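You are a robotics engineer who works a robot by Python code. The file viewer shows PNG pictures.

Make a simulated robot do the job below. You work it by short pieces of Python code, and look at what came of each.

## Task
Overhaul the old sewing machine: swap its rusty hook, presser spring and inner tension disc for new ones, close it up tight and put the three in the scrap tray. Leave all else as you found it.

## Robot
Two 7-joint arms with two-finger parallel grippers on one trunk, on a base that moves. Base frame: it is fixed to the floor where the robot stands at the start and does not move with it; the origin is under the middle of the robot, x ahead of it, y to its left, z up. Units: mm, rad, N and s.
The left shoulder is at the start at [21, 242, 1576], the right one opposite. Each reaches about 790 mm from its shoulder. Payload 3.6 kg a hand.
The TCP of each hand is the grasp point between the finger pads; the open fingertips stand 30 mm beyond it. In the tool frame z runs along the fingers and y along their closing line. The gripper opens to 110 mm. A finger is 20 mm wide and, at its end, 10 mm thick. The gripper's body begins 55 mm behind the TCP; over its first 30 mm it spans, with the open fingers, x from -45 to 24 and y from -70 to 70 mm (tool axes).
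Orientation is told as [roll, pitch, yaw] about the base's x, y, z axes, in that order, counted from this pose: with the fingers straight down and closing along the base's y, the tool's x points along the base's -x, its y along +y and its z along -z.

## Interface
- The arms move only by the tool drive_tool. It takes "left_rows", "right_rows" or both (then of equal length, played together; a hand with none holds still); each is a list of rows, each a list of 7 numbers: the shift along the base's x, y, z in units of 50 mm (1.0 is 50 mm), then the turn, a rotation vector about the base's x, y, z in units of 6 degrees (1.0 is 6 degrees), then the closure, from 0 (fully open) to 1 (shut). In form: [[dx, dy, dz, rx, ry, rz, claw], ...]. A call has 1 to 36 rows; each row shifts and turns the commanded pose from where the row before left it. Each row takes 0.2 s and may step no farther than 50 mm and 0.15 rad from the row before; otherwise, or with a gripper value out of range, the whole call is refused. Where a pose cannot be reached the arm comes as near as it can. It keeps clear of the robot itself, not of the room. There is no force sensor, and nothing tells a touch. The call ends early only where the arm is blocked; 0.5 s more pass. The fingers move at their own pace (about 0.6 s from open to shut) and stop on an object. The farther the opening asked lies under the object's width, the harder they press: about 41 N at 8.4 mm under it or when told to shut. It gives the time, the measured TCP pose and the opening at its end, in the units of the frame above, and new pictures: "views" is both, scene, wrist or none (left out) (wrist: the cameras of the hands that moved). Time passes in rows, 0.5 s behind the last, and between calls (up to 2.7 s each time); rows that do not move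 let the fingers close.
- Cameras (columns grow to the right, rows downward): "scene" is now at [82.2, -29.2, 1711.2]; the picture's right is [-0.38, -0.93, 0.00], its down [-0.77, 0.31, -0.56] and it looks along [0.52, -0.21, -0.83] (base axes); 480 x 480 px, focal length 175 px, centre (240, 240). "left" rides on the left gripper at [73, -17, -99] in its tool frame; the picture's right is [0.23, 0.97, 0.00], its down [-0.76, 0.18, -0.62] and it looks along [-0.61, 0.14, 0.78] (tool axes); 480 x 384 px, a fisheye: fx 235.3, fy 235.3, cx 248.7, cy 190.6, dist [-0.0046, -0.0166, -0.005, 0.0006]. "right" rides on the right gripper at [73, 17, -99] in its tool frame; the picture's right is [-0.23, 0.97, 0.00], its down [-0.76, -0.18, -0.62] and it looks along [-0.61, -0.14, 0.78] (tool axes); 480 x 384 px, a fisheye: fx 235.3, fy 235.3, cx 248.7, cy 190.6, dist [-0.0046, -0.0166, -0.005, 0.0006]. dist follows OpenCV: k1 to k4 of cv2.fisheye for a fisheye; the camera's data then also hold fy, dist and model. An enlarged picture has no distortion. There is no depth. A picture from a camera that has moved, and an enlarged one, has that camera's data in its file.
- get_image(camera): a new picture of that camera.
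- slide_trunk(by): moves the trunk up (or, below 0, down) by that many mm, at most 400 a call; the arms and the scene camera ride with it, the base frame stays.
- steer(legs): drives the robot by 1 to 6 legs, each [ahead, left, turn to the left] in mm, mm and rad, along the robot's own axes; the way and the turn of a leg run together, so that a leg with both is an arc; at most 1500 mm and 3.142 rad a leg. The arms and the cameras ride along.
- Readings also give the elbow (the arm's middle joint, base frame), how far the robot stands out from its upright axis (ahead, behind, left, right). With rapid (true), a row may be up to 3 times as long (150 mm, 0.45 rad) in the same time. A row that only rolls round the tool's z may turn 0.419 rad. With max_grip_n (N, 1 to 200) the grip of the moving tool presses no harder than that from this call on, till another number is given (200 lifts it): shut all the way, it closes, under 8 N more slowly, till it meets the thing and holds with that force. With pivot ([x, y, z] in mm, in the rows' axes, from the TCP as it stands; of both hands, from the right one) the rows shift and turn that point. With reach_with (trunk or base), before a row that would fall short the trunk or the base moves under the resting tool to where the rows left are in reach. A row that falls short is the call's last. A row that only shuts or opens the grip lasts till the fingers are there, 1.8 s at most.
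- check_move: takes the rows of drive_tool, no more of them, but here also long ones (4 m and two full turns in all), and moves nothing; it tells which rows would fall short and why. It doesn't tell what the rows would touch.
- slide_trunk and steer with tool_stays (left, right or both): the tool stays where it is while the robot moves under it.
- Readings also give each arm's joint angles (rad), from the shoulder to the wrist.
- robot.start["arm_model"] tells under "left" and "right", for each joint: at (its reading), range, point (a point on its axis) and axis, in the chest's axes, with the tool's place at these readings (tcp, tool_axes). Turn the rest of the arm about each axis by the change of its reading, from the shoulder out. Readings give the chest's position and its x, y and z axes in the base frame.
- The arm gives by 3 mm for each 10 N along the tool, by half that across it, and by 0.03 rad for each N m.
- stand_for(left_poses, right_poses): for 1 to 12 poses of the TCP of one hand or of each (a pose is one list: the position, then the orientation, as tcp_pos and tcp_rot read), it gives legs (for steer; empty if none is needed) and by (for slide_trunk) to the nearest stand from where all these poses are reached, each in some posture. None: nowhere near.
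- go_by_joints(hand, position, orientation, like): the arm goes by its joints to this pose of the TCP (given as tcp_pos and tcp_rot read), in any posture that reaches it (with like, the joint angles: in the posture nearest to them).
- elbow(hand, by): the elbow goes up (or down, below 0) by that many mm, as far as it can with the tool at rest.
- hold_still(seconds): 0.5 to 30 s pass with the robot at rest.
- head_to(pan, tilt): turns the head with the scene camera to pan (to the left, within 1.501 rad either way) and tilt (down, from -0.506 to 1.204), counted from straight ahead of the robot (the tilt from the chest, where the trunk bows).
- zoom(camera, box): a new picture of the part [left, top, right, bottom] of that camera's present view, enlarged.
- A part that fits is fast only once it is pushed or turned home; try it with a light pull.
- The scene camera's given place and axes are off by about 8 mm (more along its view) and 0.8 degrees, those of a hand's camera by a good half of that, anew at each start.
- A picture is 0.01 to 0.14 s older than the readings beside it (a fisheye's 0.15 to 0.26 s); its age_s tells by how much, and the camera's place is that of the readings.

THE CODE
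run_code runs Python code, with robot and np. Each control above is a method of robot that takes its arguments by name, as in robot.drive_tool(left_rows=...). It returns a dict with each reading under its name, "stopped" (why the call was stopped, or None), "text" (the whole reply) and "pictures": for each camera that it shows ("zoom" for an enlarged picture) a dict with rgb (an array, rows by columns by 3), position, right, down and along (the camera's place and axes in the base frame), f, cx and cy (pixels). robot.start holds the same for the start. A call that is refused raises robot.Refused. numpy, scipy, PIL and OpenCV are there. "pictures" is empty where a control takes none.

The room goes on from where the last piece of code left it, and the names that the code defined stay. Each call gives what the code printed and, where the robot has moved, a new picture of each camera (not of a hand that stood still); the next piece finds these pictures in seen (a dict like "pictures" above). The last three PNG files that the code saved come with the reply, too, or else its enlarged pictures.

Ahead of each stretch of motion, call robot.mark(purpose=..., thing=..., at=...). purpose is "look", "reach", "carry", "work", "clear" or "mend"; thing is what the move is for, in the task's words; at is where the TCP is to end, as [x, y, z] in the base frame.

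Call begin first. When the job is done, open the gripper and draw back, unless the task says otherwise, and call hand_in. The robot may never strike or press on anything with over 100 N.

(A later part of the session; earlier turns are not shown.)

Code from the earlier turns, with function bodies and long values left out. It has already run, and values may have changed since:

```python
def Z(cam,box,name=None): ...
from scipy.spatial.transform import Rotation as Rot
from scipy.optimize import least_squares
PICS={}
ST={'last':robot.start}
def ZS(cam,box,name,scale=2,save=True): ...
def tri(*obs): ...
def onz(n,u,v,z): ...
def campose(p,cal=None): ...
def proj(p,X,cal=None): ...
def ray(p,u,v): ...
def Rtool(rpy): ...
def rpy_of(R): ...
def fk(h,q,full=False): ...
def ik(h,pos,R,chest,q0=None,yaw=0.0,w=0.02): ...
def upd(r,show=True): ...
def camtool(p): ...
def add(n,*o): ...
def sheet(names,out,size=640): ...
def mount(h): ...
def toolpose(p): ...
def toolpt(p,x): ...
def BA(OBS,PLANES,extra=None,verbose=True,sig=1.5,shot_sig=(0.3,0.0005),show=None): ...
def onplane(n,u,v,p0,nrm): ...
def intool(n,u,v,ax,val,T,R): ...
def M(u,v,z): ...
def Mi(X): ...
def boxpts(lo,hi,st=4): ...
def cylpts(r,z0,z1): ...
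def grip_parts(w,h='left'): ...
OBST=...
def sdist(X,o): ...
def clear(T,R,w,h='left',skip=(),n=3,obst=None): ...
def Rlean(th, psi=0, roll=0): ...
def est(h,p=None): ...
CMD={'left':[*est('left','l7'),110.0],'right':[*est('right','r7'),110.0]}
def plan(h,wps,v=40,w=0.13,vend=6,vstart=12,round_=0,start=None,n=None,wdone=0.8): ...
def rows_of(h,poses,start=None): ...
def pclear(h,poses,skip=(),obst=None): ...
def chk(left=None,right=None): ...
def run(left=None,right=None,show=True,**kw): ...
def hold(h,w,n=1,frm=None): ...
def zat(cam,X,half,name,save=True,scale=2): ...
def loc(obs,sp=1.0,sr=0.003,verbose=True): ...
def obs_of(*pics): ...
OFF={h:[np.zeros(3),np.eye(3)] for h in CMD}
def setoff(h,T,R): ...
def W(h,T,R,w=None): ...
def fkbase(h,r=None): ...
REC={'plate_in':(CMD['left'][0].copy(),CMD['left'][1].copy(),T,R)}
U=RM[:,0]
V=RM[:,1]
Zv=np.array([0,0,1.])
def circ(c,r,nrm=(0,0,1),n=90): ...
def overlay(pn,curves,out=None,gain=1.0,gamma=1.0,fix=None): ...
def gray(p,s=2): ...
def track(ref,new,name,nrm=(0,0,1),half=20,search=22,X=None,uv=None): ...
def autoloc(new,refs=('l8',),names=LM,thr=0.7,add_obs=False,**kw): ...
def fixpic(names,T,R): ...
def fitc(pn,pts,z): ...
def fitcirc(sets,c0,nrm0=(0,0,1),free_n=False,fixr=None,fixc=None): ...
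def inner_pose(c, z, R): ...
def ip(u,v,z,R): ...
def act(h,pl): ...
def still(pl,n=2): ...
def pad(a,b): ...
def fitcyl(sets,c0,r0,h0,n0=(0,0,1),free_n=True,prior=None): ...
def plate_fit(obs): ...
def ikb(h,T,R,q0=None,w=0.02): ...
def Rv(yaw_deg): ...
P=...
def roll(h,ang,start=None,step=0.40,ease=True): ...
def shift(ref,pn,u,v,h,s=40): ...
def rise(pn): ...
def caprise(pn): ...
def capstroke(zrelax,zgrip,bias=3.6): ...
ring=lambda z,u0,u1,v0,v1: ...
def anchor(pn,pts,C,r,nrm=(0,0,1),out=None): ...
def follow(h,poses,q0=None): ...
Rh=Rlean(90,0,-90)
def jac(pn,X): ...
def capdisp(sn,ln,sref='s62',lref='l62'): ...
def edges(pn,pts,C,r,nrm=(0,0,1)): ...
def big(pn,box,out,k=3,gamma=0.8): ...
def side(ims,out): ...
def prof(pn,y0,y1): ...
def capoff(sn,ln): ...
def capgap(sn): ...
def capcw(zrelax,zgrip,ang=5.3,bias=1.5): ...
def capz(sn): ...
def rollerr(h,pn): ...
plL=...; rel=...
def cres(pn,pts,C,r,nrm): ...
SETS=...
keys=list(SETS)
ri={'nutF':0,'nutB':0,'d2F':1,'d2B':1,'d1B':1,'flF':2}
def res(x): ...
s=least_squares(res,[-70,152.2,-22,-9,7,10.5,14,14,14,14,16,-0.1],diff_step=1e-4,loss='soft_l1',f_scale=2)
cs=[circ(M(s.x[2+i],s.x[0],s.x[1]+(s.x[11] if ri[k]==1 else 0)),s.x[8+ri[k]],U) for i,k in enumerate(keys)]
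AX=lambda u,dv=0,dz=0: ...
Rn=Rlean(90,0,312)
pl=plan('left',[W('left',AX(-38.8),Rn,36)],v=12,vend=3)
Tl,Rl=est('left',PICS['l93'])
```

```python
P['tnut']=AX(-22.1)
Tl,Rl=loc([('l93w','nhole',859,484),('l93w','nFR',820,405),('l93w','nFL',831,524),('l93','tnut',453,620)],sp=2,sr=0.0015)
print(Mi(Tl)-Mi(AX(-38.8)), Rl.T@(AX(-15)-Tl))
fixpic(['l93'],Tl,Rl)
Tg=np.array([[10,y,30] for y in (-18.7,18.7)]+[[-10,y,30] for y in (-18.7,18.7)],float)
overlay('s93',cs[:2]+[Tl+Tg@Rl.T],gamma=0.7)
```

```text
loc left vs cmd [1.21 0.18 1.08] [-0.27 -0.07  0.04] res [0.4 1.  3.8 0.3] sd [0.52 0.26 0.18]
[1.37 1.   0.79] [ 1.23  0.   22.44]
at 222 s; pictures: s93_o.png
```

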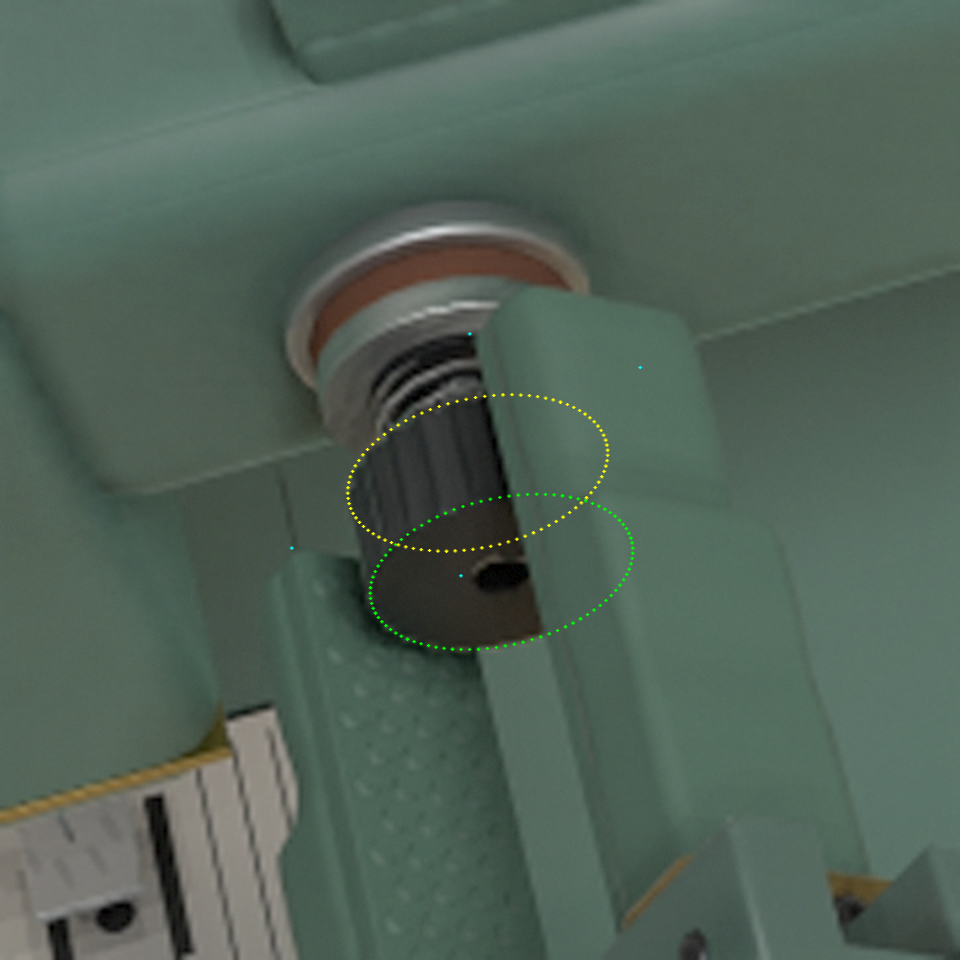

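```python
T,R,w=CMD['left']
T1=T-0.55*V-0.55*Zv
robot.mark(purpose='work',thing='tension nut',at=AX(-42).tolist())
r=run(left=still([(T1,R,36),(T1,R,0)],1))
REC['nut_grip']=[T1.copy(),R.copy(),0]
ZS('left',PICS['l93']['box'],'l94'); ZS('scene',PICS['s92']['box'],'s94')
pl=[(T1-2.5*U,R,0)]; pl+=roll('left',-5.3,start=pl[-1],step=0.415)
r=run(left=still(pl,1))
ZS('left',PICS['l93']['box'],'l95'); ZS('scene',PICS['s92']['box'],'s95')
sheet(['l94','l95'],'a'); sheet(['s94','s95'],'b')
```

```text
left t 223.5 err [2.27 1.81 2.87] rot [-0.29 -0.09  0.12] w 25.0 q [ 0.99  0.11 -2.12  1.57  0.14 -2.19 -2.6 ] elb [ 570.4  136.1 1128.7]
left t 227.0 err [2.36 0.09 1.97] rot [ 0.36 -0.26  0.18] w 24.6 q [ 0.25  0.16 -1.16  1.57 -1.01 -1.28  1.85] elb [ 398.4  149.7 1018.3]
at 227 s; pictures: scene, left, s95.png, a.png, b.png
```

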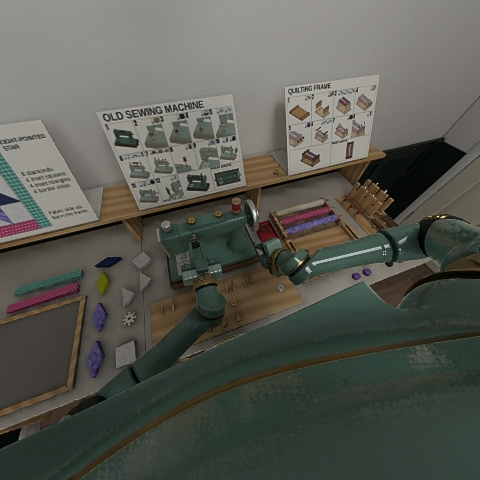

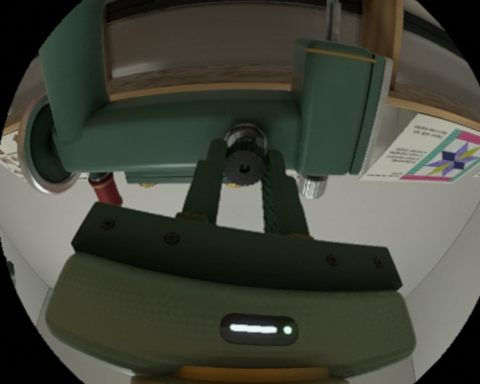

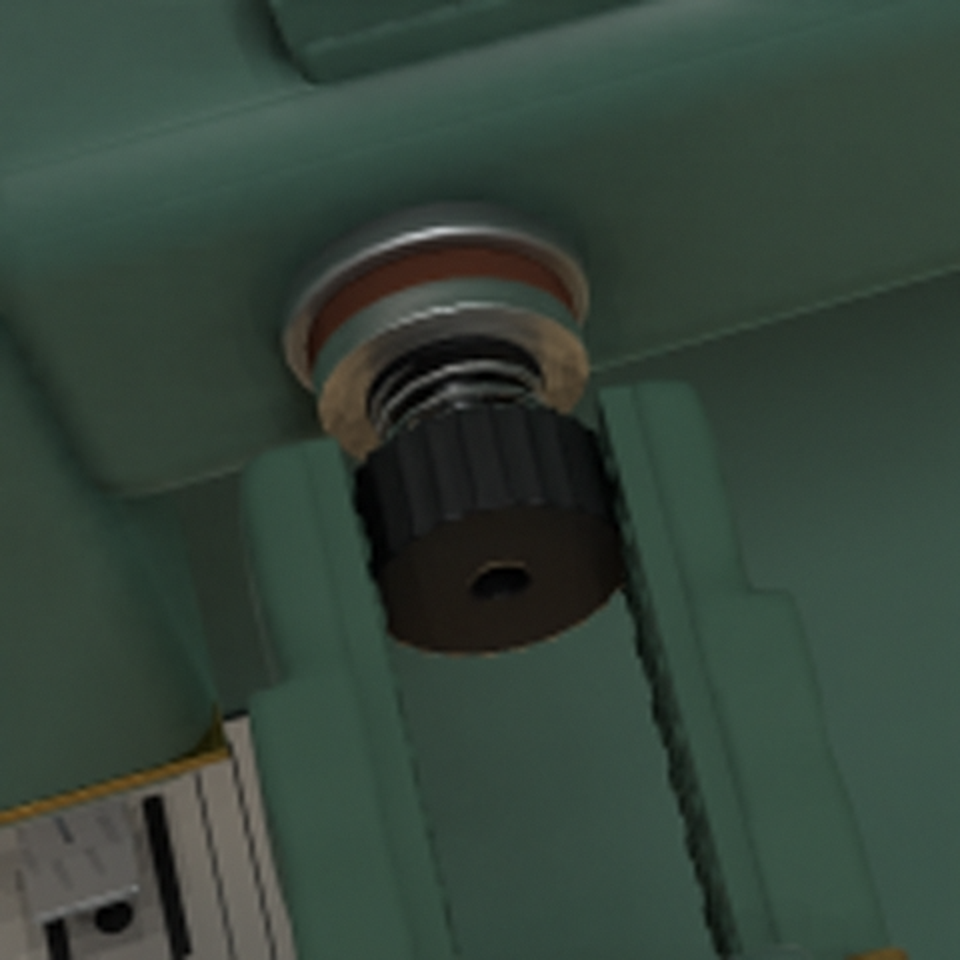

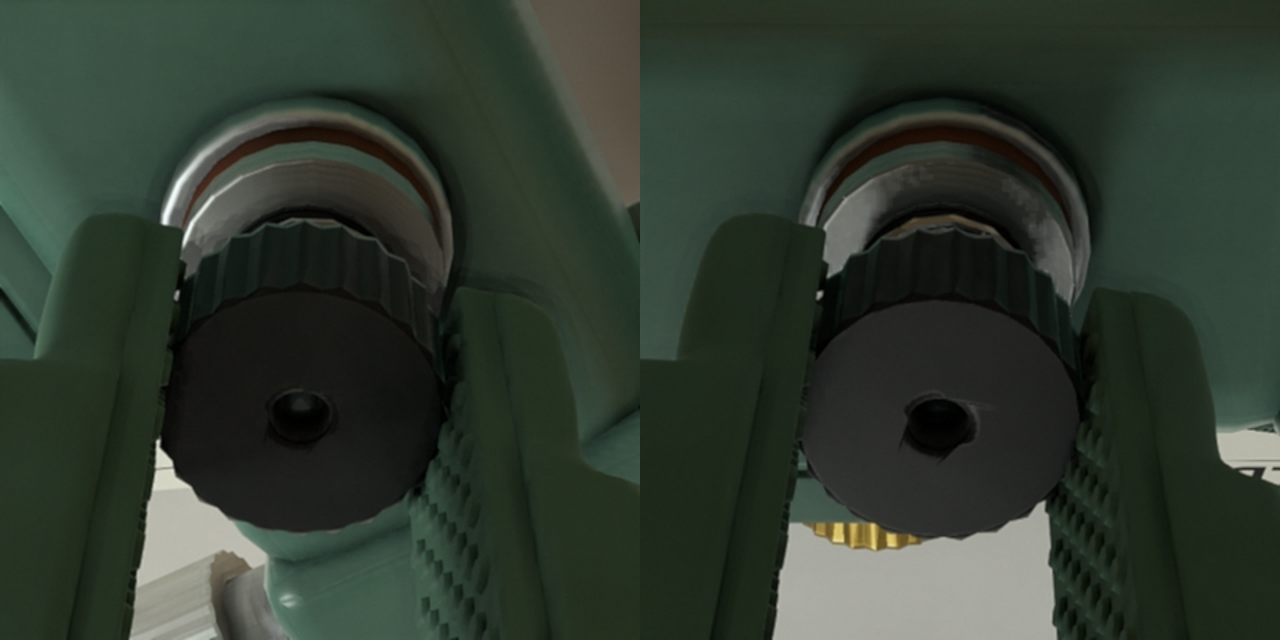

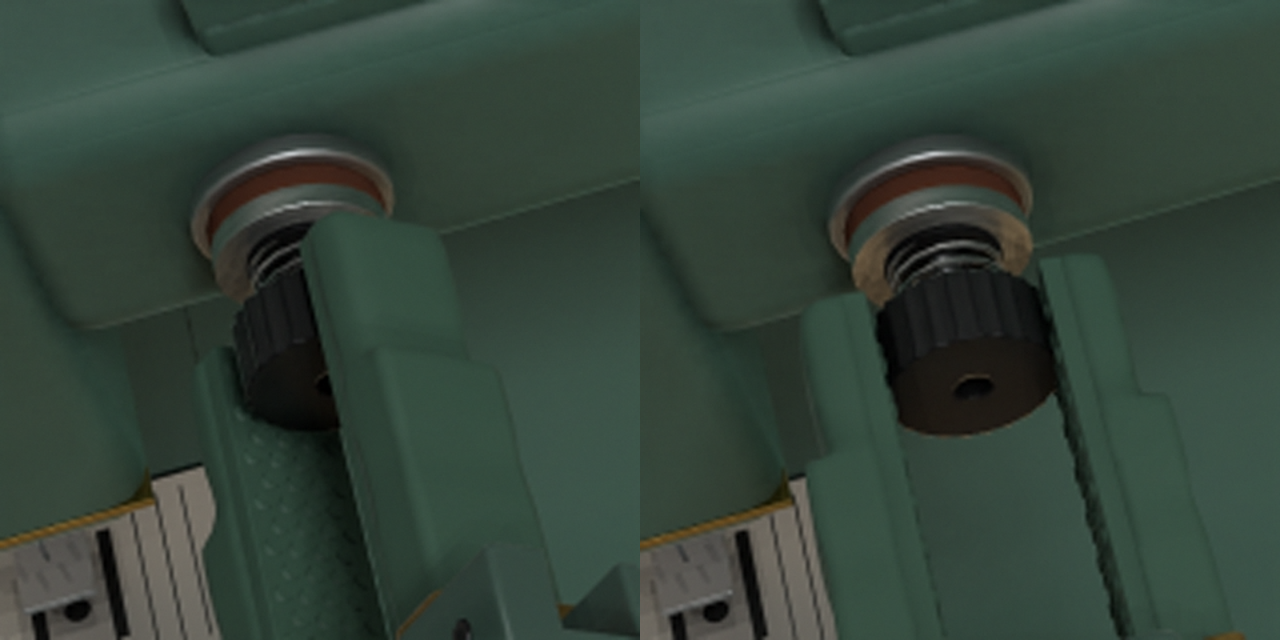

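```python
def nutpos(sn):
    a,sa=shift('s92',sn,500,580,50,s=60); b,sb=shift('s92',sn,450,235,40,s=20); g=jac('s92',AX(-22))[:,0]
    return round(float(-(a-b)@g/(g@g)),2),(a-b).round(1).tolist(),round(sa,2)
print(nutpos('s95'), ST['last']["left joints allow a turn about the tool's z of"])
ALLOW=lambda h:ST['last'][h+" joints allow a turn about the tool's z of"]
NUT0=REC['nut_grip'][0].copy()
def nutstroke(trav,sign=-1,bias=3.6,ang=5.3,back=5.3):
    """trav: the nut's travel from tight, where it is gripped anew"""
    T,R,w=CMD['left']; Tg=NUT0-trav*U
    pl=[(Tg,R,0),(Tg,R,36)]
    pl+=roll('left',-sign*back,start=pl[-1],step=0.415)
    R1=pl[-1][1]; pl+=[(Tg,R1,0)]
    r=run(left=pl,show=False); q=r['left_joint angles']
    ZS('scene',PICS['s92']['box'],'sg',save=False); ZS('left',PICS['l93']['box'],'lg',save=False)
    pl=[(Tg+sign*(bias+0.7)*U,R1,0)]; pl+=roll('left',sign*ang,start=pl[-1],step=0.415)
    r=run(left=still(pl,1),show=False)
    print('t',r['clock'],'grip q',np.round(q,2),'end',(Mi(np.array(r['left_tcp_pos']))-Mi(CMD['left'][0])).round(1),'w',r['left_width'],'q',np.round(r['left_joint angles'],2),r['left_elbow'])
nutstroke(0.7)
ZS('left',PICS['l93']['box'],'l96'); ZS('scene',PICS['s92']['box'],'s96'); print(nutpos('s96'))
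```

```text
(0.62, [-4.0, 6.1], 0.94) [6.283, -1.222]
t 235.0 grip q [ 0.98  0.11 -2.11  1.57  0.12 -2.18 -2.62] end [ 5.4 -0.9  0.9] w 25.8 q [ 0.24  0.16 -1.16  1.57 -1.02 -1.27  1.86] [396.8, 154.2, 1019.3]
(1.33, [-1.6, 11.3], 0.96)
at 235 s; pictures: scene, l96.png, s96.png
```

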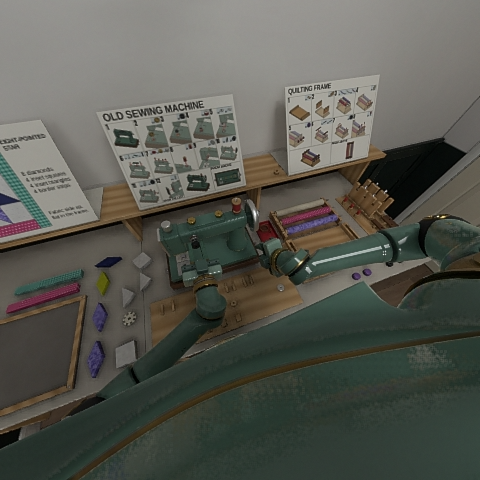

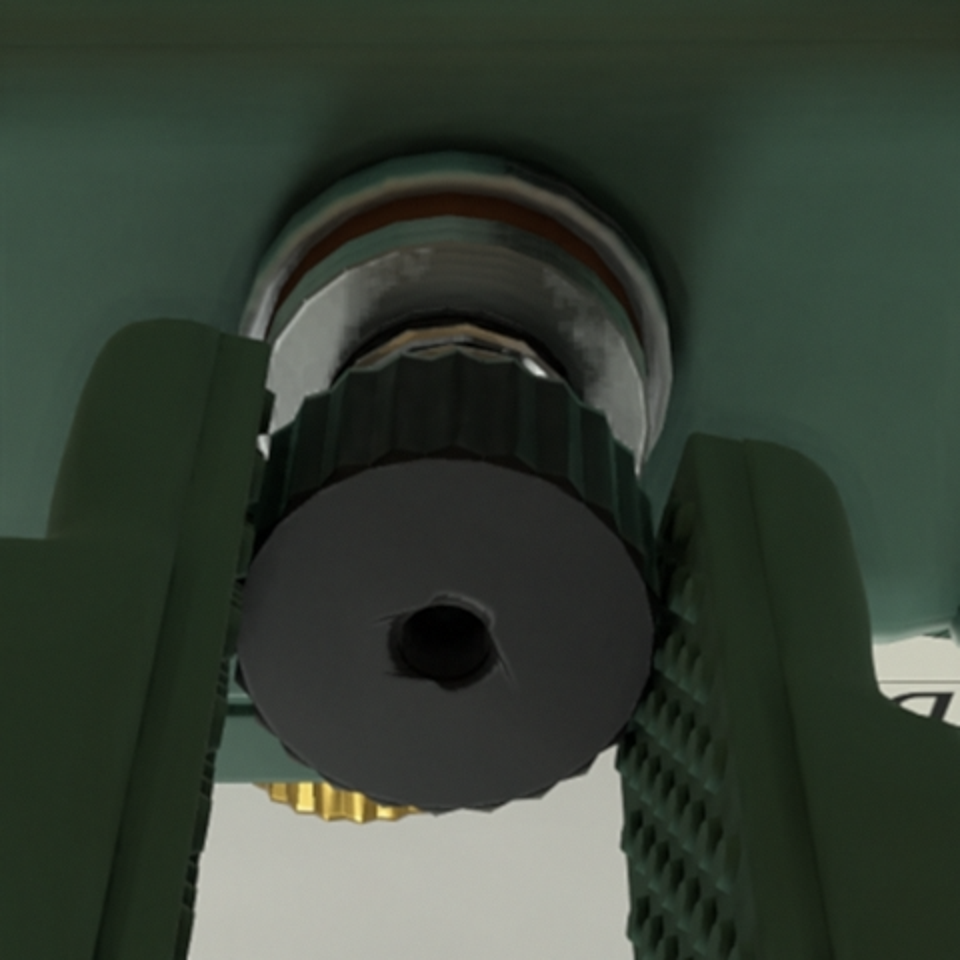

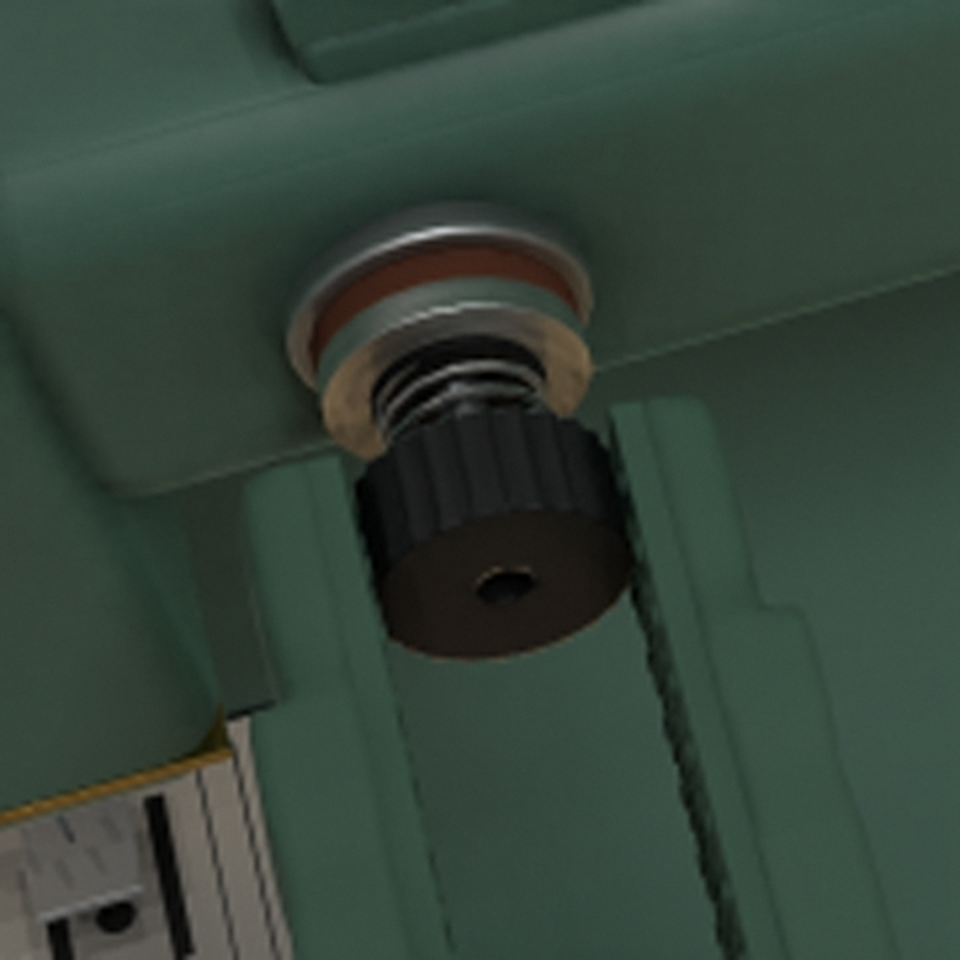

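```python
trav=1.35; hist=[0.62,1.33]
for k in range(5):
    nutstroke(trav)
    ZS('left',PICS['l93']['box'],'l97',save=False); ZS('scene',PICS['s92']['box'],'s97',save=False); p=nutpos('s97'); print(p)
    hist.append(p[0])
    if p[0]-trav>1.6 or p[2]<0.85 or p[0]-trav<0.2: break
    trav+=0.675
sheet(['s97','l97'],'a'); print(trav,hist)
```

```text
t 243.0 grip q [ 0.98  0.12 -2.1   1.57  0.12 -2.18 -2.62] end [ 5.2 -0.9  2. ] w 24.5 q [ 0.24  0.16 -1.16  1.57 -1.02 -1.28  1.86] [399.5, 150.0, 1017.5]
(2.08, [3.2, 16.4], 0.93)
t 251.5 grip q [ 0.97  0.12 -2.1   1.57  0.1  -2.18 -2.62] end [3.7 0.4 2.6] w 25.7 q [ 0.24  0.16 -1.16  1.58 -1.03 -1.28  1.86] [398.1, 149.1, 1022.5]
(2.84, [10.4, 20.9], 0.94)
t 259.5 grip q [ 0.97  0.12 -2.1   1.57  0.11 -2.18 -2.63] end [ 1.  -0.3  0.4] w 24.7 q [ 0.23  0.17 -1.16  1.58 -1.03 -1.27  1.86] [394.9, 154.6, 1020.6]
(6.58, [7.9, 52.3], 0.95)
2.7 [0.62, 1.33, 2.08, 2.84, 6.58]
at 259 s; pictures: scene, left, a.png
```

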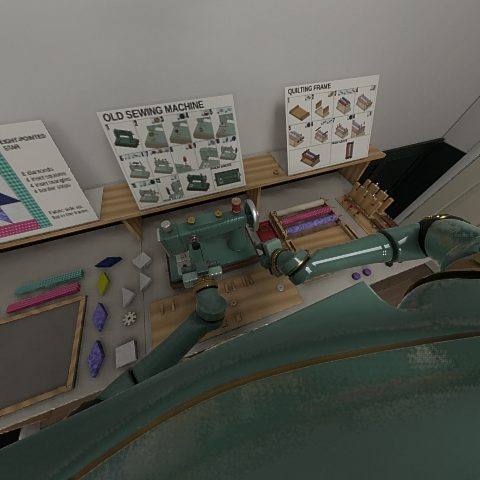

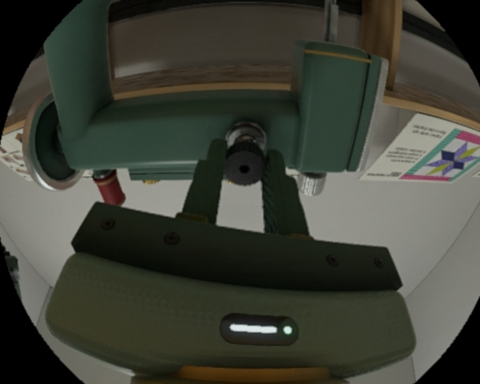

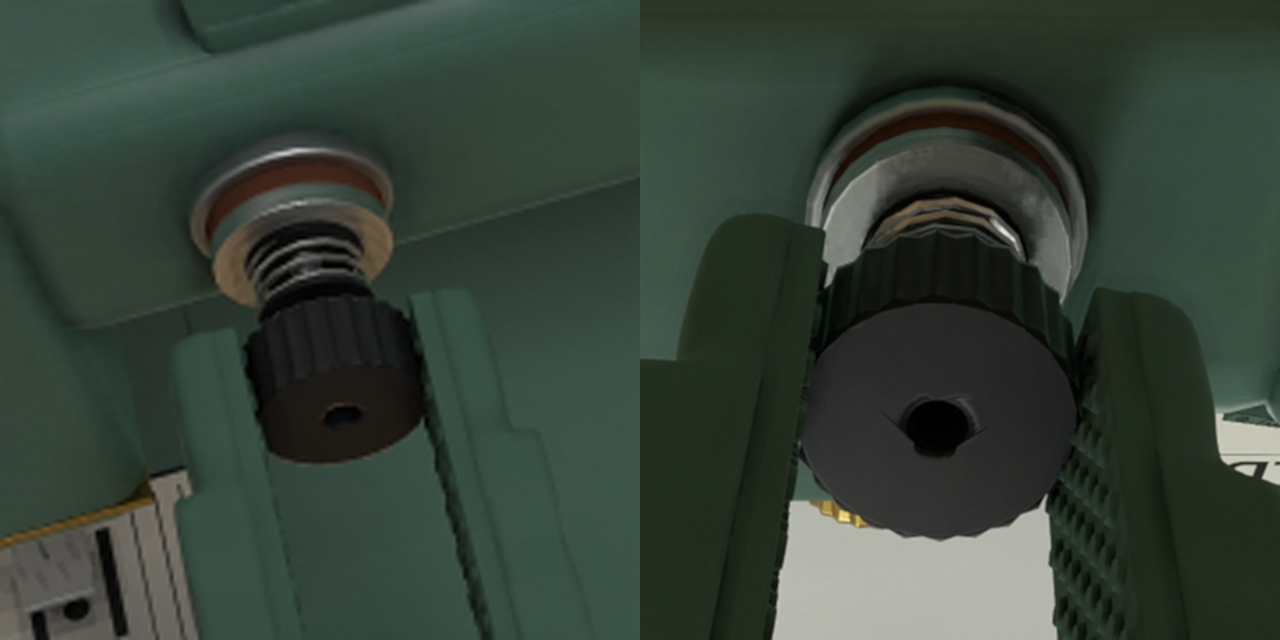

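```python
REC['nut_free']=[np.array(CMD['left'][0]),CMD['left'][1].copy(),0]
PICS['snf']=PICS['s97']; PICS['lnf']=PICS['l97']
T,R,w=CMD['left']
robot.mark(purpose='carry',thing='tension nut',at=M(-50,85,180).tolist())
r=run(left=still(plan('left',[(T-22*U,R,0)],v=7,vend=4,vstart=4)))
ZS('left',PICS['l93']['box'],'l98'); ZS('scene',PICS['s92']['box'],'s98')
Rn2=CMD['left'][1]
for yaw,tgt in ((0,M(-50,85,180)),(-12,M(-50,85,180)),(-20,M(-45,75,185))):
    Rl_=Rot.from_euler('z',yaw,degrees=True).as_matrix()@Rn2
    pl=plan('left',[(CMD['left'][0]-8*U+30*V,None,0),(tgt,Rl_,0)],v=40,round_=10)
    f=follow('left',pl); print(yaw,f[-1],min(abs(x[0][5]) for x in f),pclear('left',pl))
```

```text
left t 260.9 err [ 1.63 -0.03 -0.53] rot [-0.04 -0.2  -0.05] w 24.7 q [ 0.18  0.18 -1.18  1.63 -1.05 -1.3   1.86] elb [ 380.3  155.4 1016.2]
0 (array([ 0.16,  0.63, -1.04,  1.94, -0.92, -1.17,  1.89]), np.float64(0.0), np.float64(0.0), array([ 372.51,  290.24, 1061.89])) 1.171867072226911 (18.9, 'tips', 'tens', 0)
-12 (array([ 0.25,  0.77, -1.12,  1.95, -1.02, -0.98,  2.  ]), np.float64(0.0), np.float64(0.0), array([ 387.45,  325.49, 1090.56])) 0.9791633424968909 (18.9, 'tips', 'tens', 0)
-20 (array([ 0.33,  0.82, -1.18,  1.94, -1.1 , -0.84,  2.06]), np.float64(0.0), np.float64(0.0), array([ 401.86,  337.09, 1105.17])) 0.8411991518984159 (19.4, 'tips', 'tens', 0)
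at 261 s; pictures: scene, left, l98.png, s98.png
```

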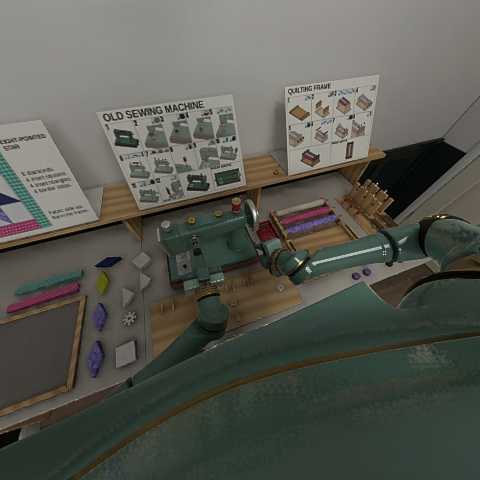

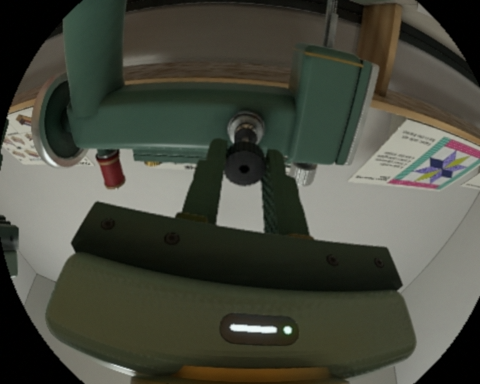

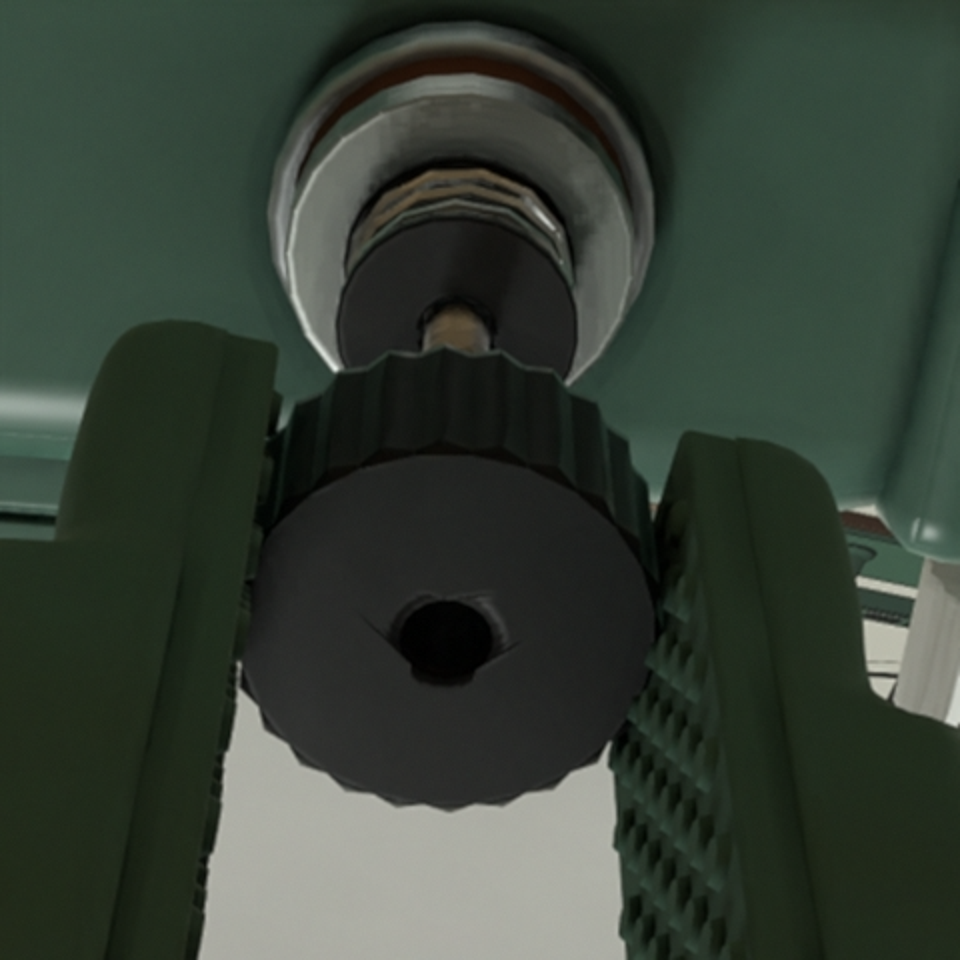

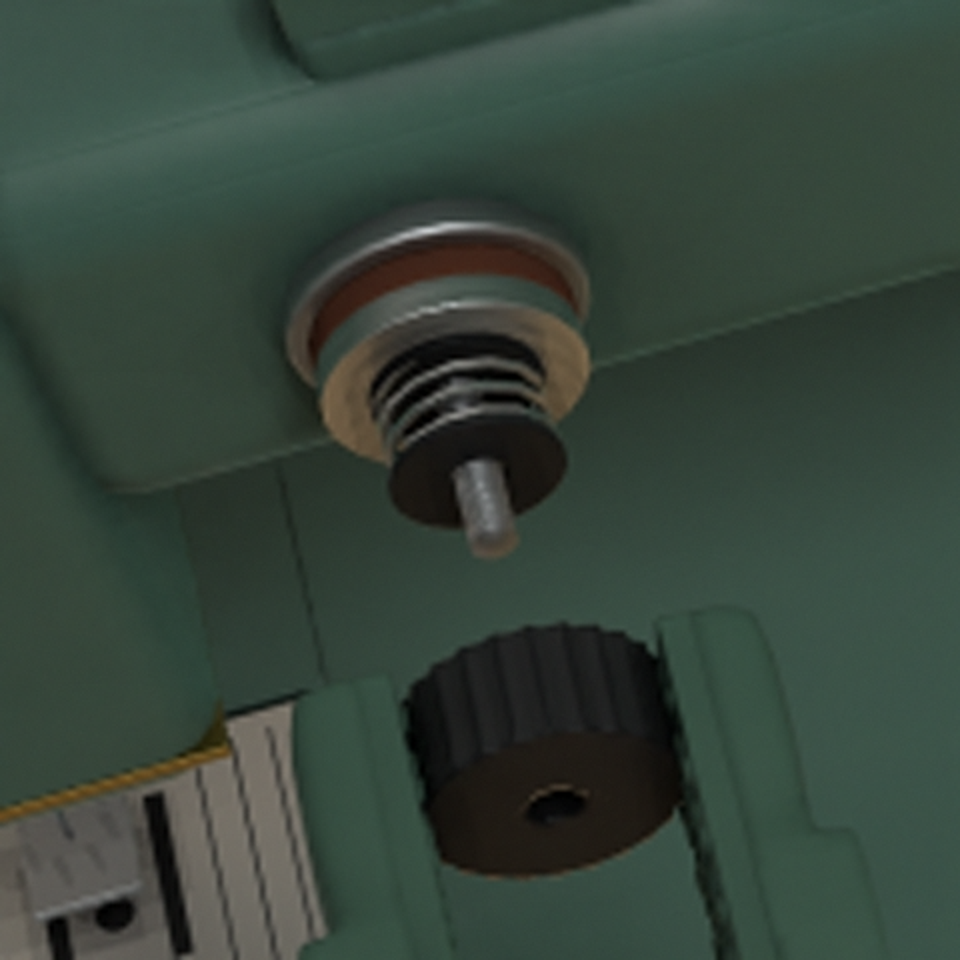

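```python
OBST['tens']=('cu',-70.0,152.3,-20.5,18,16.0)
Rl_=Rot.from_euler('z',-12,degrees=True).as_matrix()@Rn2
plL=plan('left',[(CMD['left'][0]-6*U+30*V,None,0),(M(-50,85,180),Rl_,0)],v=40,round_=10)
OFF['right']=[np.array([0.0,1.0,-2.0]),np.eye(3)]
plR=plan('right',[W('right',M(-95,-140,150),Rlean(80,0,-90),28),W('right',AX(-80),Rh,28),W('right',AX(-64),Rh,28)],v=36,round_=10,vend=4)
f=follow('right',plR); print(len(plL),len(plR),f[-1],min(abs(x[0][5]) for x in f),pclear('right',act('right',plR)))
plR=still([CMD['right']],1)+plR
plR=[(np.array(a),b,c) for a,b,c in plR]
a,b=pad(plL,still(plR))
print([(round(Mi(x[0])[1]),round(Mi(y[0])[1])) for x,y in zip(a,b)])
print(chk(a,b))
```

```text
8 11 (array([ 0.48,  0.18, -1.53,  1.57, -0.56, -1.84,  0.73]), np.float64(0.0), np.float64(0.0), array([ 460.21, -382.92, 1041.58])) 1.3934464397950177 (13.5, 'tips', 'tens', 10)
[(-59, -281), (-38, -281), (-7, -272), (24, -254), (49, -228), (67, -201), (79, -175), (85, -148), (85, -118), (85, -92), (85, -76), (85, -72), (85, -71), (85, -71), (85, -71)]
every row is in reach
at 261 s; pictures: scene
```

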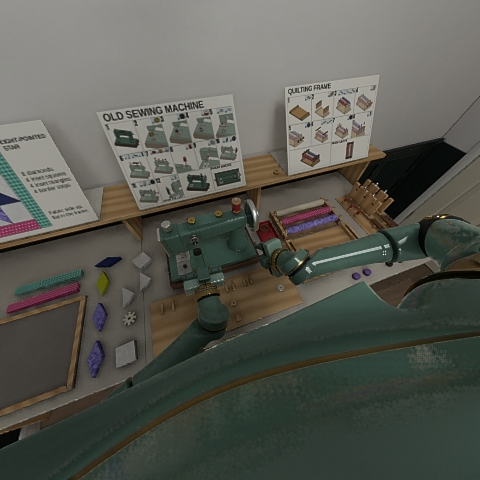

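```python
robot.mark(purpose='reach',thing='tension spring',at=AX(-29).tolist())
r=run(left=a,right=b)
zat('right',AX(-8),32,'r99'); zat('right',AX(-8),110,'r99w',save=False); zat('left',AX(-12),36,'l99'); ZS('scene',PICS['s92']['box'],'s99')
```

```text
left t 263.9 err [1.62 0.3  0.11] rot [-0.18  0.1   0.34] w 24.7 q [ 0.27  0.77 -1.14  1.95 -1.   -1.    2.  ] elb [ 390.1  321.8 1092.1]
right t 263.9 err [ 0.41 -0.14 -2.76] rot [-0.12 -0.01 -0.06] w 27.9 q [ 0.46  0.18 -1.52  1.57 -0.58 -1.81  0.71] elb [ 459.  -382.3 1038.3]
at 264 s; pictures: scene, right, left, r99.png, l99.png, s99.png
```

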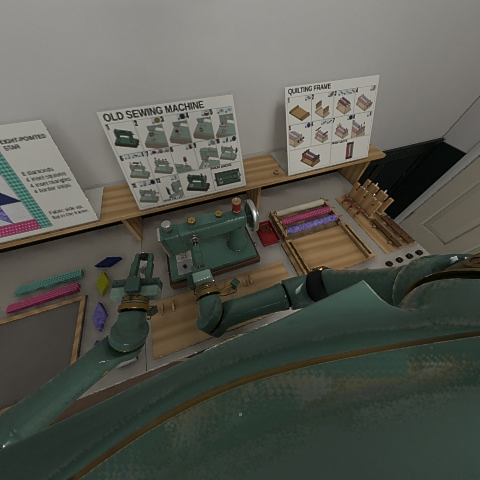

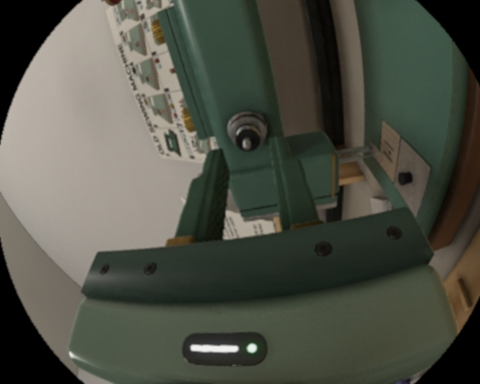

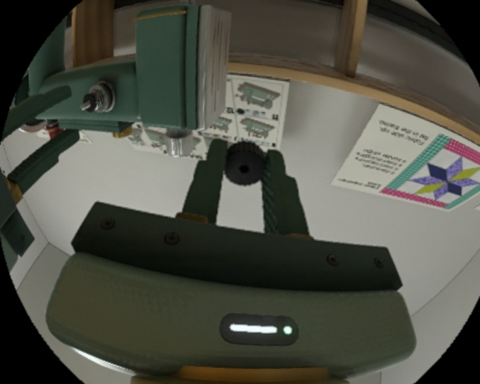

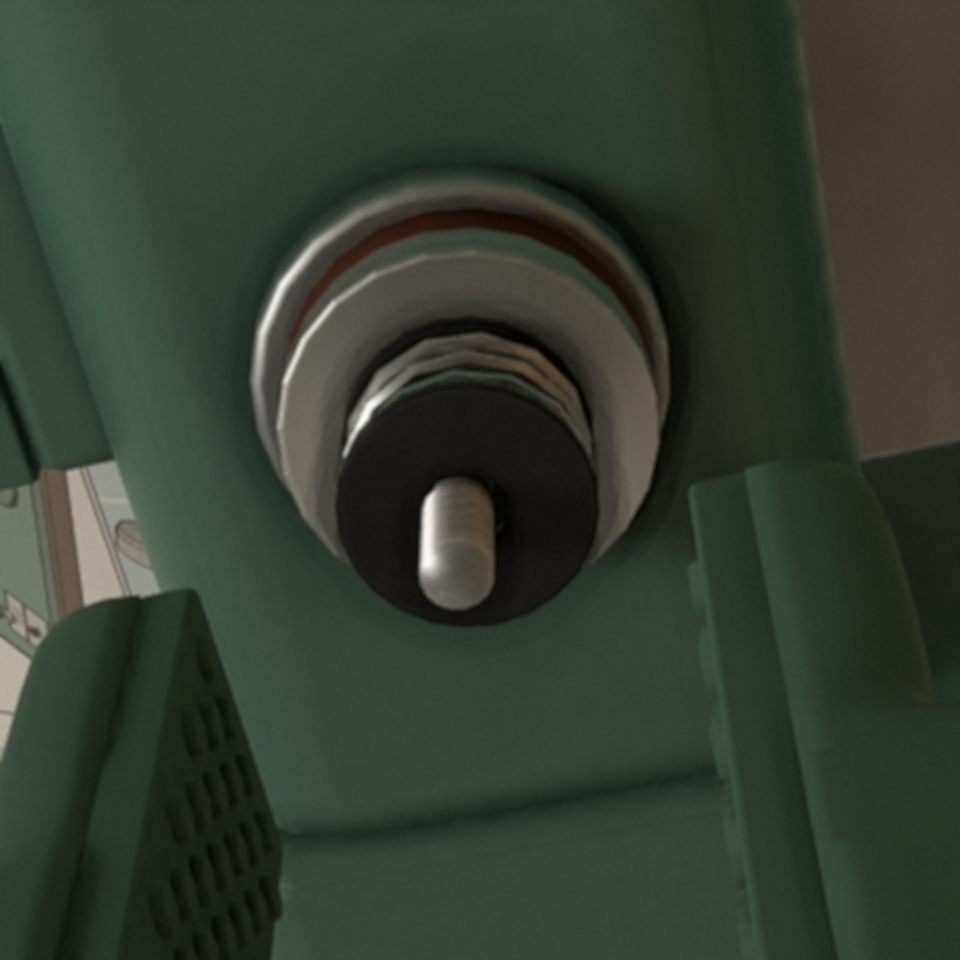

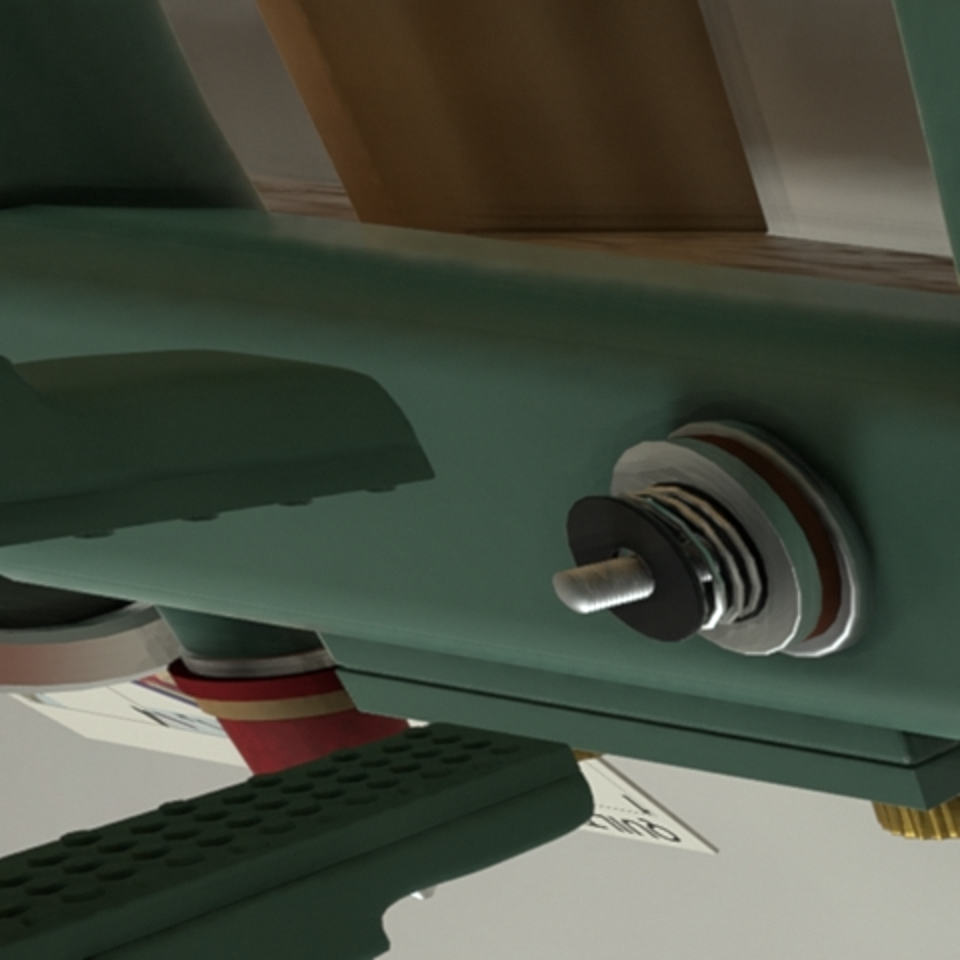

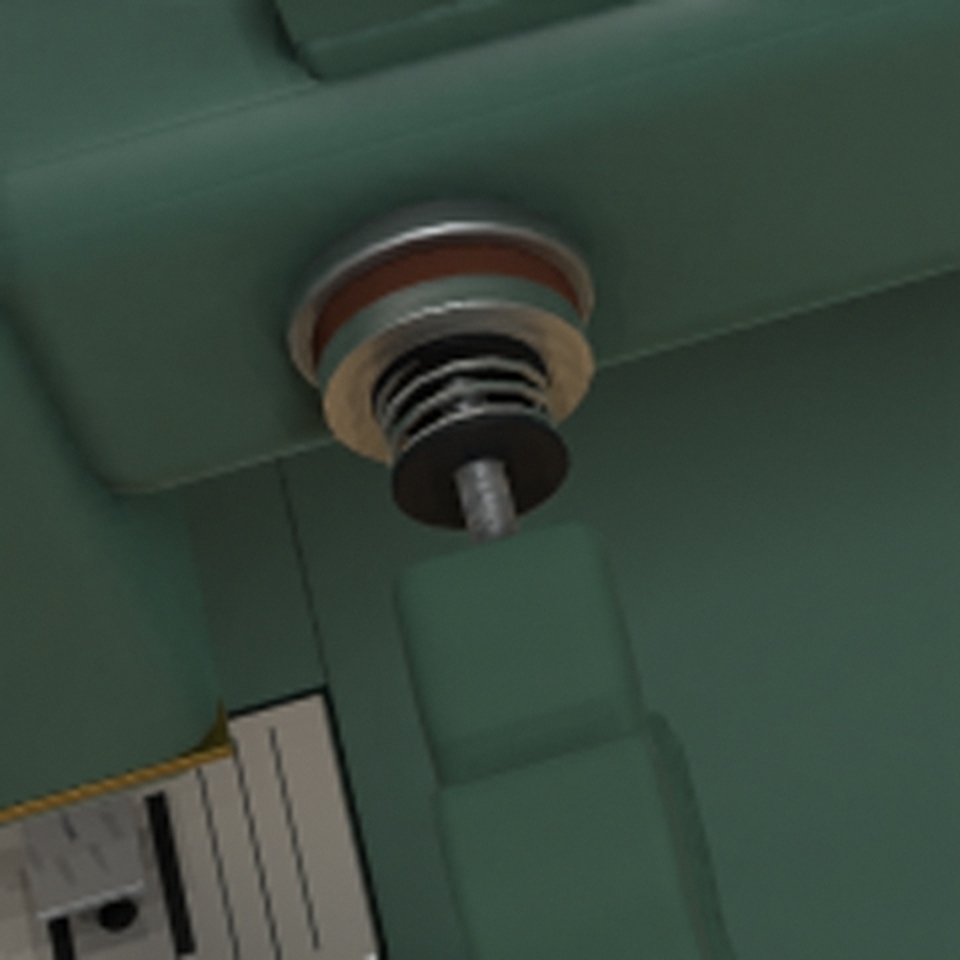

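```python
FL=AX(10.8); 
Tl,Rl=est('left',PICS['l99']); fixpic(['l99'],Tl,Rl)
Tr,Rr_=est('right',PICS['r99']); fixpic(['r99'],Tr,Rr_); print(Mi(Tr)-Mi(AX(-64)))
anchor('l99c',[(670,436),(700,423),(745,435),(790,472),(825,520),(848,575),(852,620),(835,648),(805,657)],FL,15.9,U)
anchor('r99c',[(251,375),(265,305),(315,236),(385,194),(460,181),(535,194),(605,238),(652,305),(668,375),(262,440)],FL,15.9,U)
anchor('s98',[(288,345),(320,290),(380,248),(455,229),(520,236),(570,262),(590,300)],FL,15.9,U)
tip,rs=tri(('l99ca',578,590),('r99ca',457,574),('s98a',492,533)); print('dome centre',Mi(tip),rs)
x2,rms=fitcirc([('l99ca',[(568,530),(575,502),(600,495),(640,512),(680,555),(702,605),(697,630),(675,640),(635,628)],0,None),('r99ca',[(338,510),(360,435),(410,395),(468,385),(530,400),(580,450),(597,510),(575,575),(530,612),(470,627),(400,607),(355,565)],0,None),('s98a',[(389,490),(400,455),(440,422),(490,412),(540,422),(567,455),(555,490),(525,513),(430,524),(400,510)],0,None)],AX(-9.2),U,fixr={0:9,1:9,2:9})
print('spring front',Mi(x2[:3]),x2[6:],rms)
fing=lambda T,R,w:T+np.array([[x,s*(w/2+0.8),30] for x in (-10,10) for s in (-1,1)])@R.T
Tr2,_=toolpose('r99ca'); print(Mi(Tr2)-Mi(AX(-64)))
cs2=[circ(FL,15.9,U),circ(AX(2.8,0,-0.64),14,U),circ(x2[:3],9,U),circ(tip,2.5,U,30)]
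overlay('l99ca',cs2+[fing(Tr2,Rr_,27.9)],gamma=0.7); overlay('r99ca',cs2+[fing(Tr2,Rr_,27.9)],gamma=0.7)
anchor('s99',[(290,345),(322,290),(382,248),(457,229),(522,236),(572,262),(592,300)],FL,15.9,U)
overlay('s99a',cs2+[fing(Tr2,Rr_,27.9)],gamma=0.7)
```

```text
[ 0.14 -1.32 -0.4 ]
l99c shift [-0.51 -1.34] rms 2.38
r99c shift [1.15 0.26] rms 0.77
s98 shift [ 0.08 -0.55] rms 2.08
dome centre [-17.03 -69.7  152.34] [0.2, 0.5, 0.5]
spring front [ -8.51 -69.62 151.66] [9.18 9.12 9.57] 3.0338633796001266
[-0.02 -0.87 -1.47]
s99 shift [ 0.01 -0.45] rms 2.05
at 264 s; pictures: l99ca_o.png, r99ca_o.png, s99a_o.png
```

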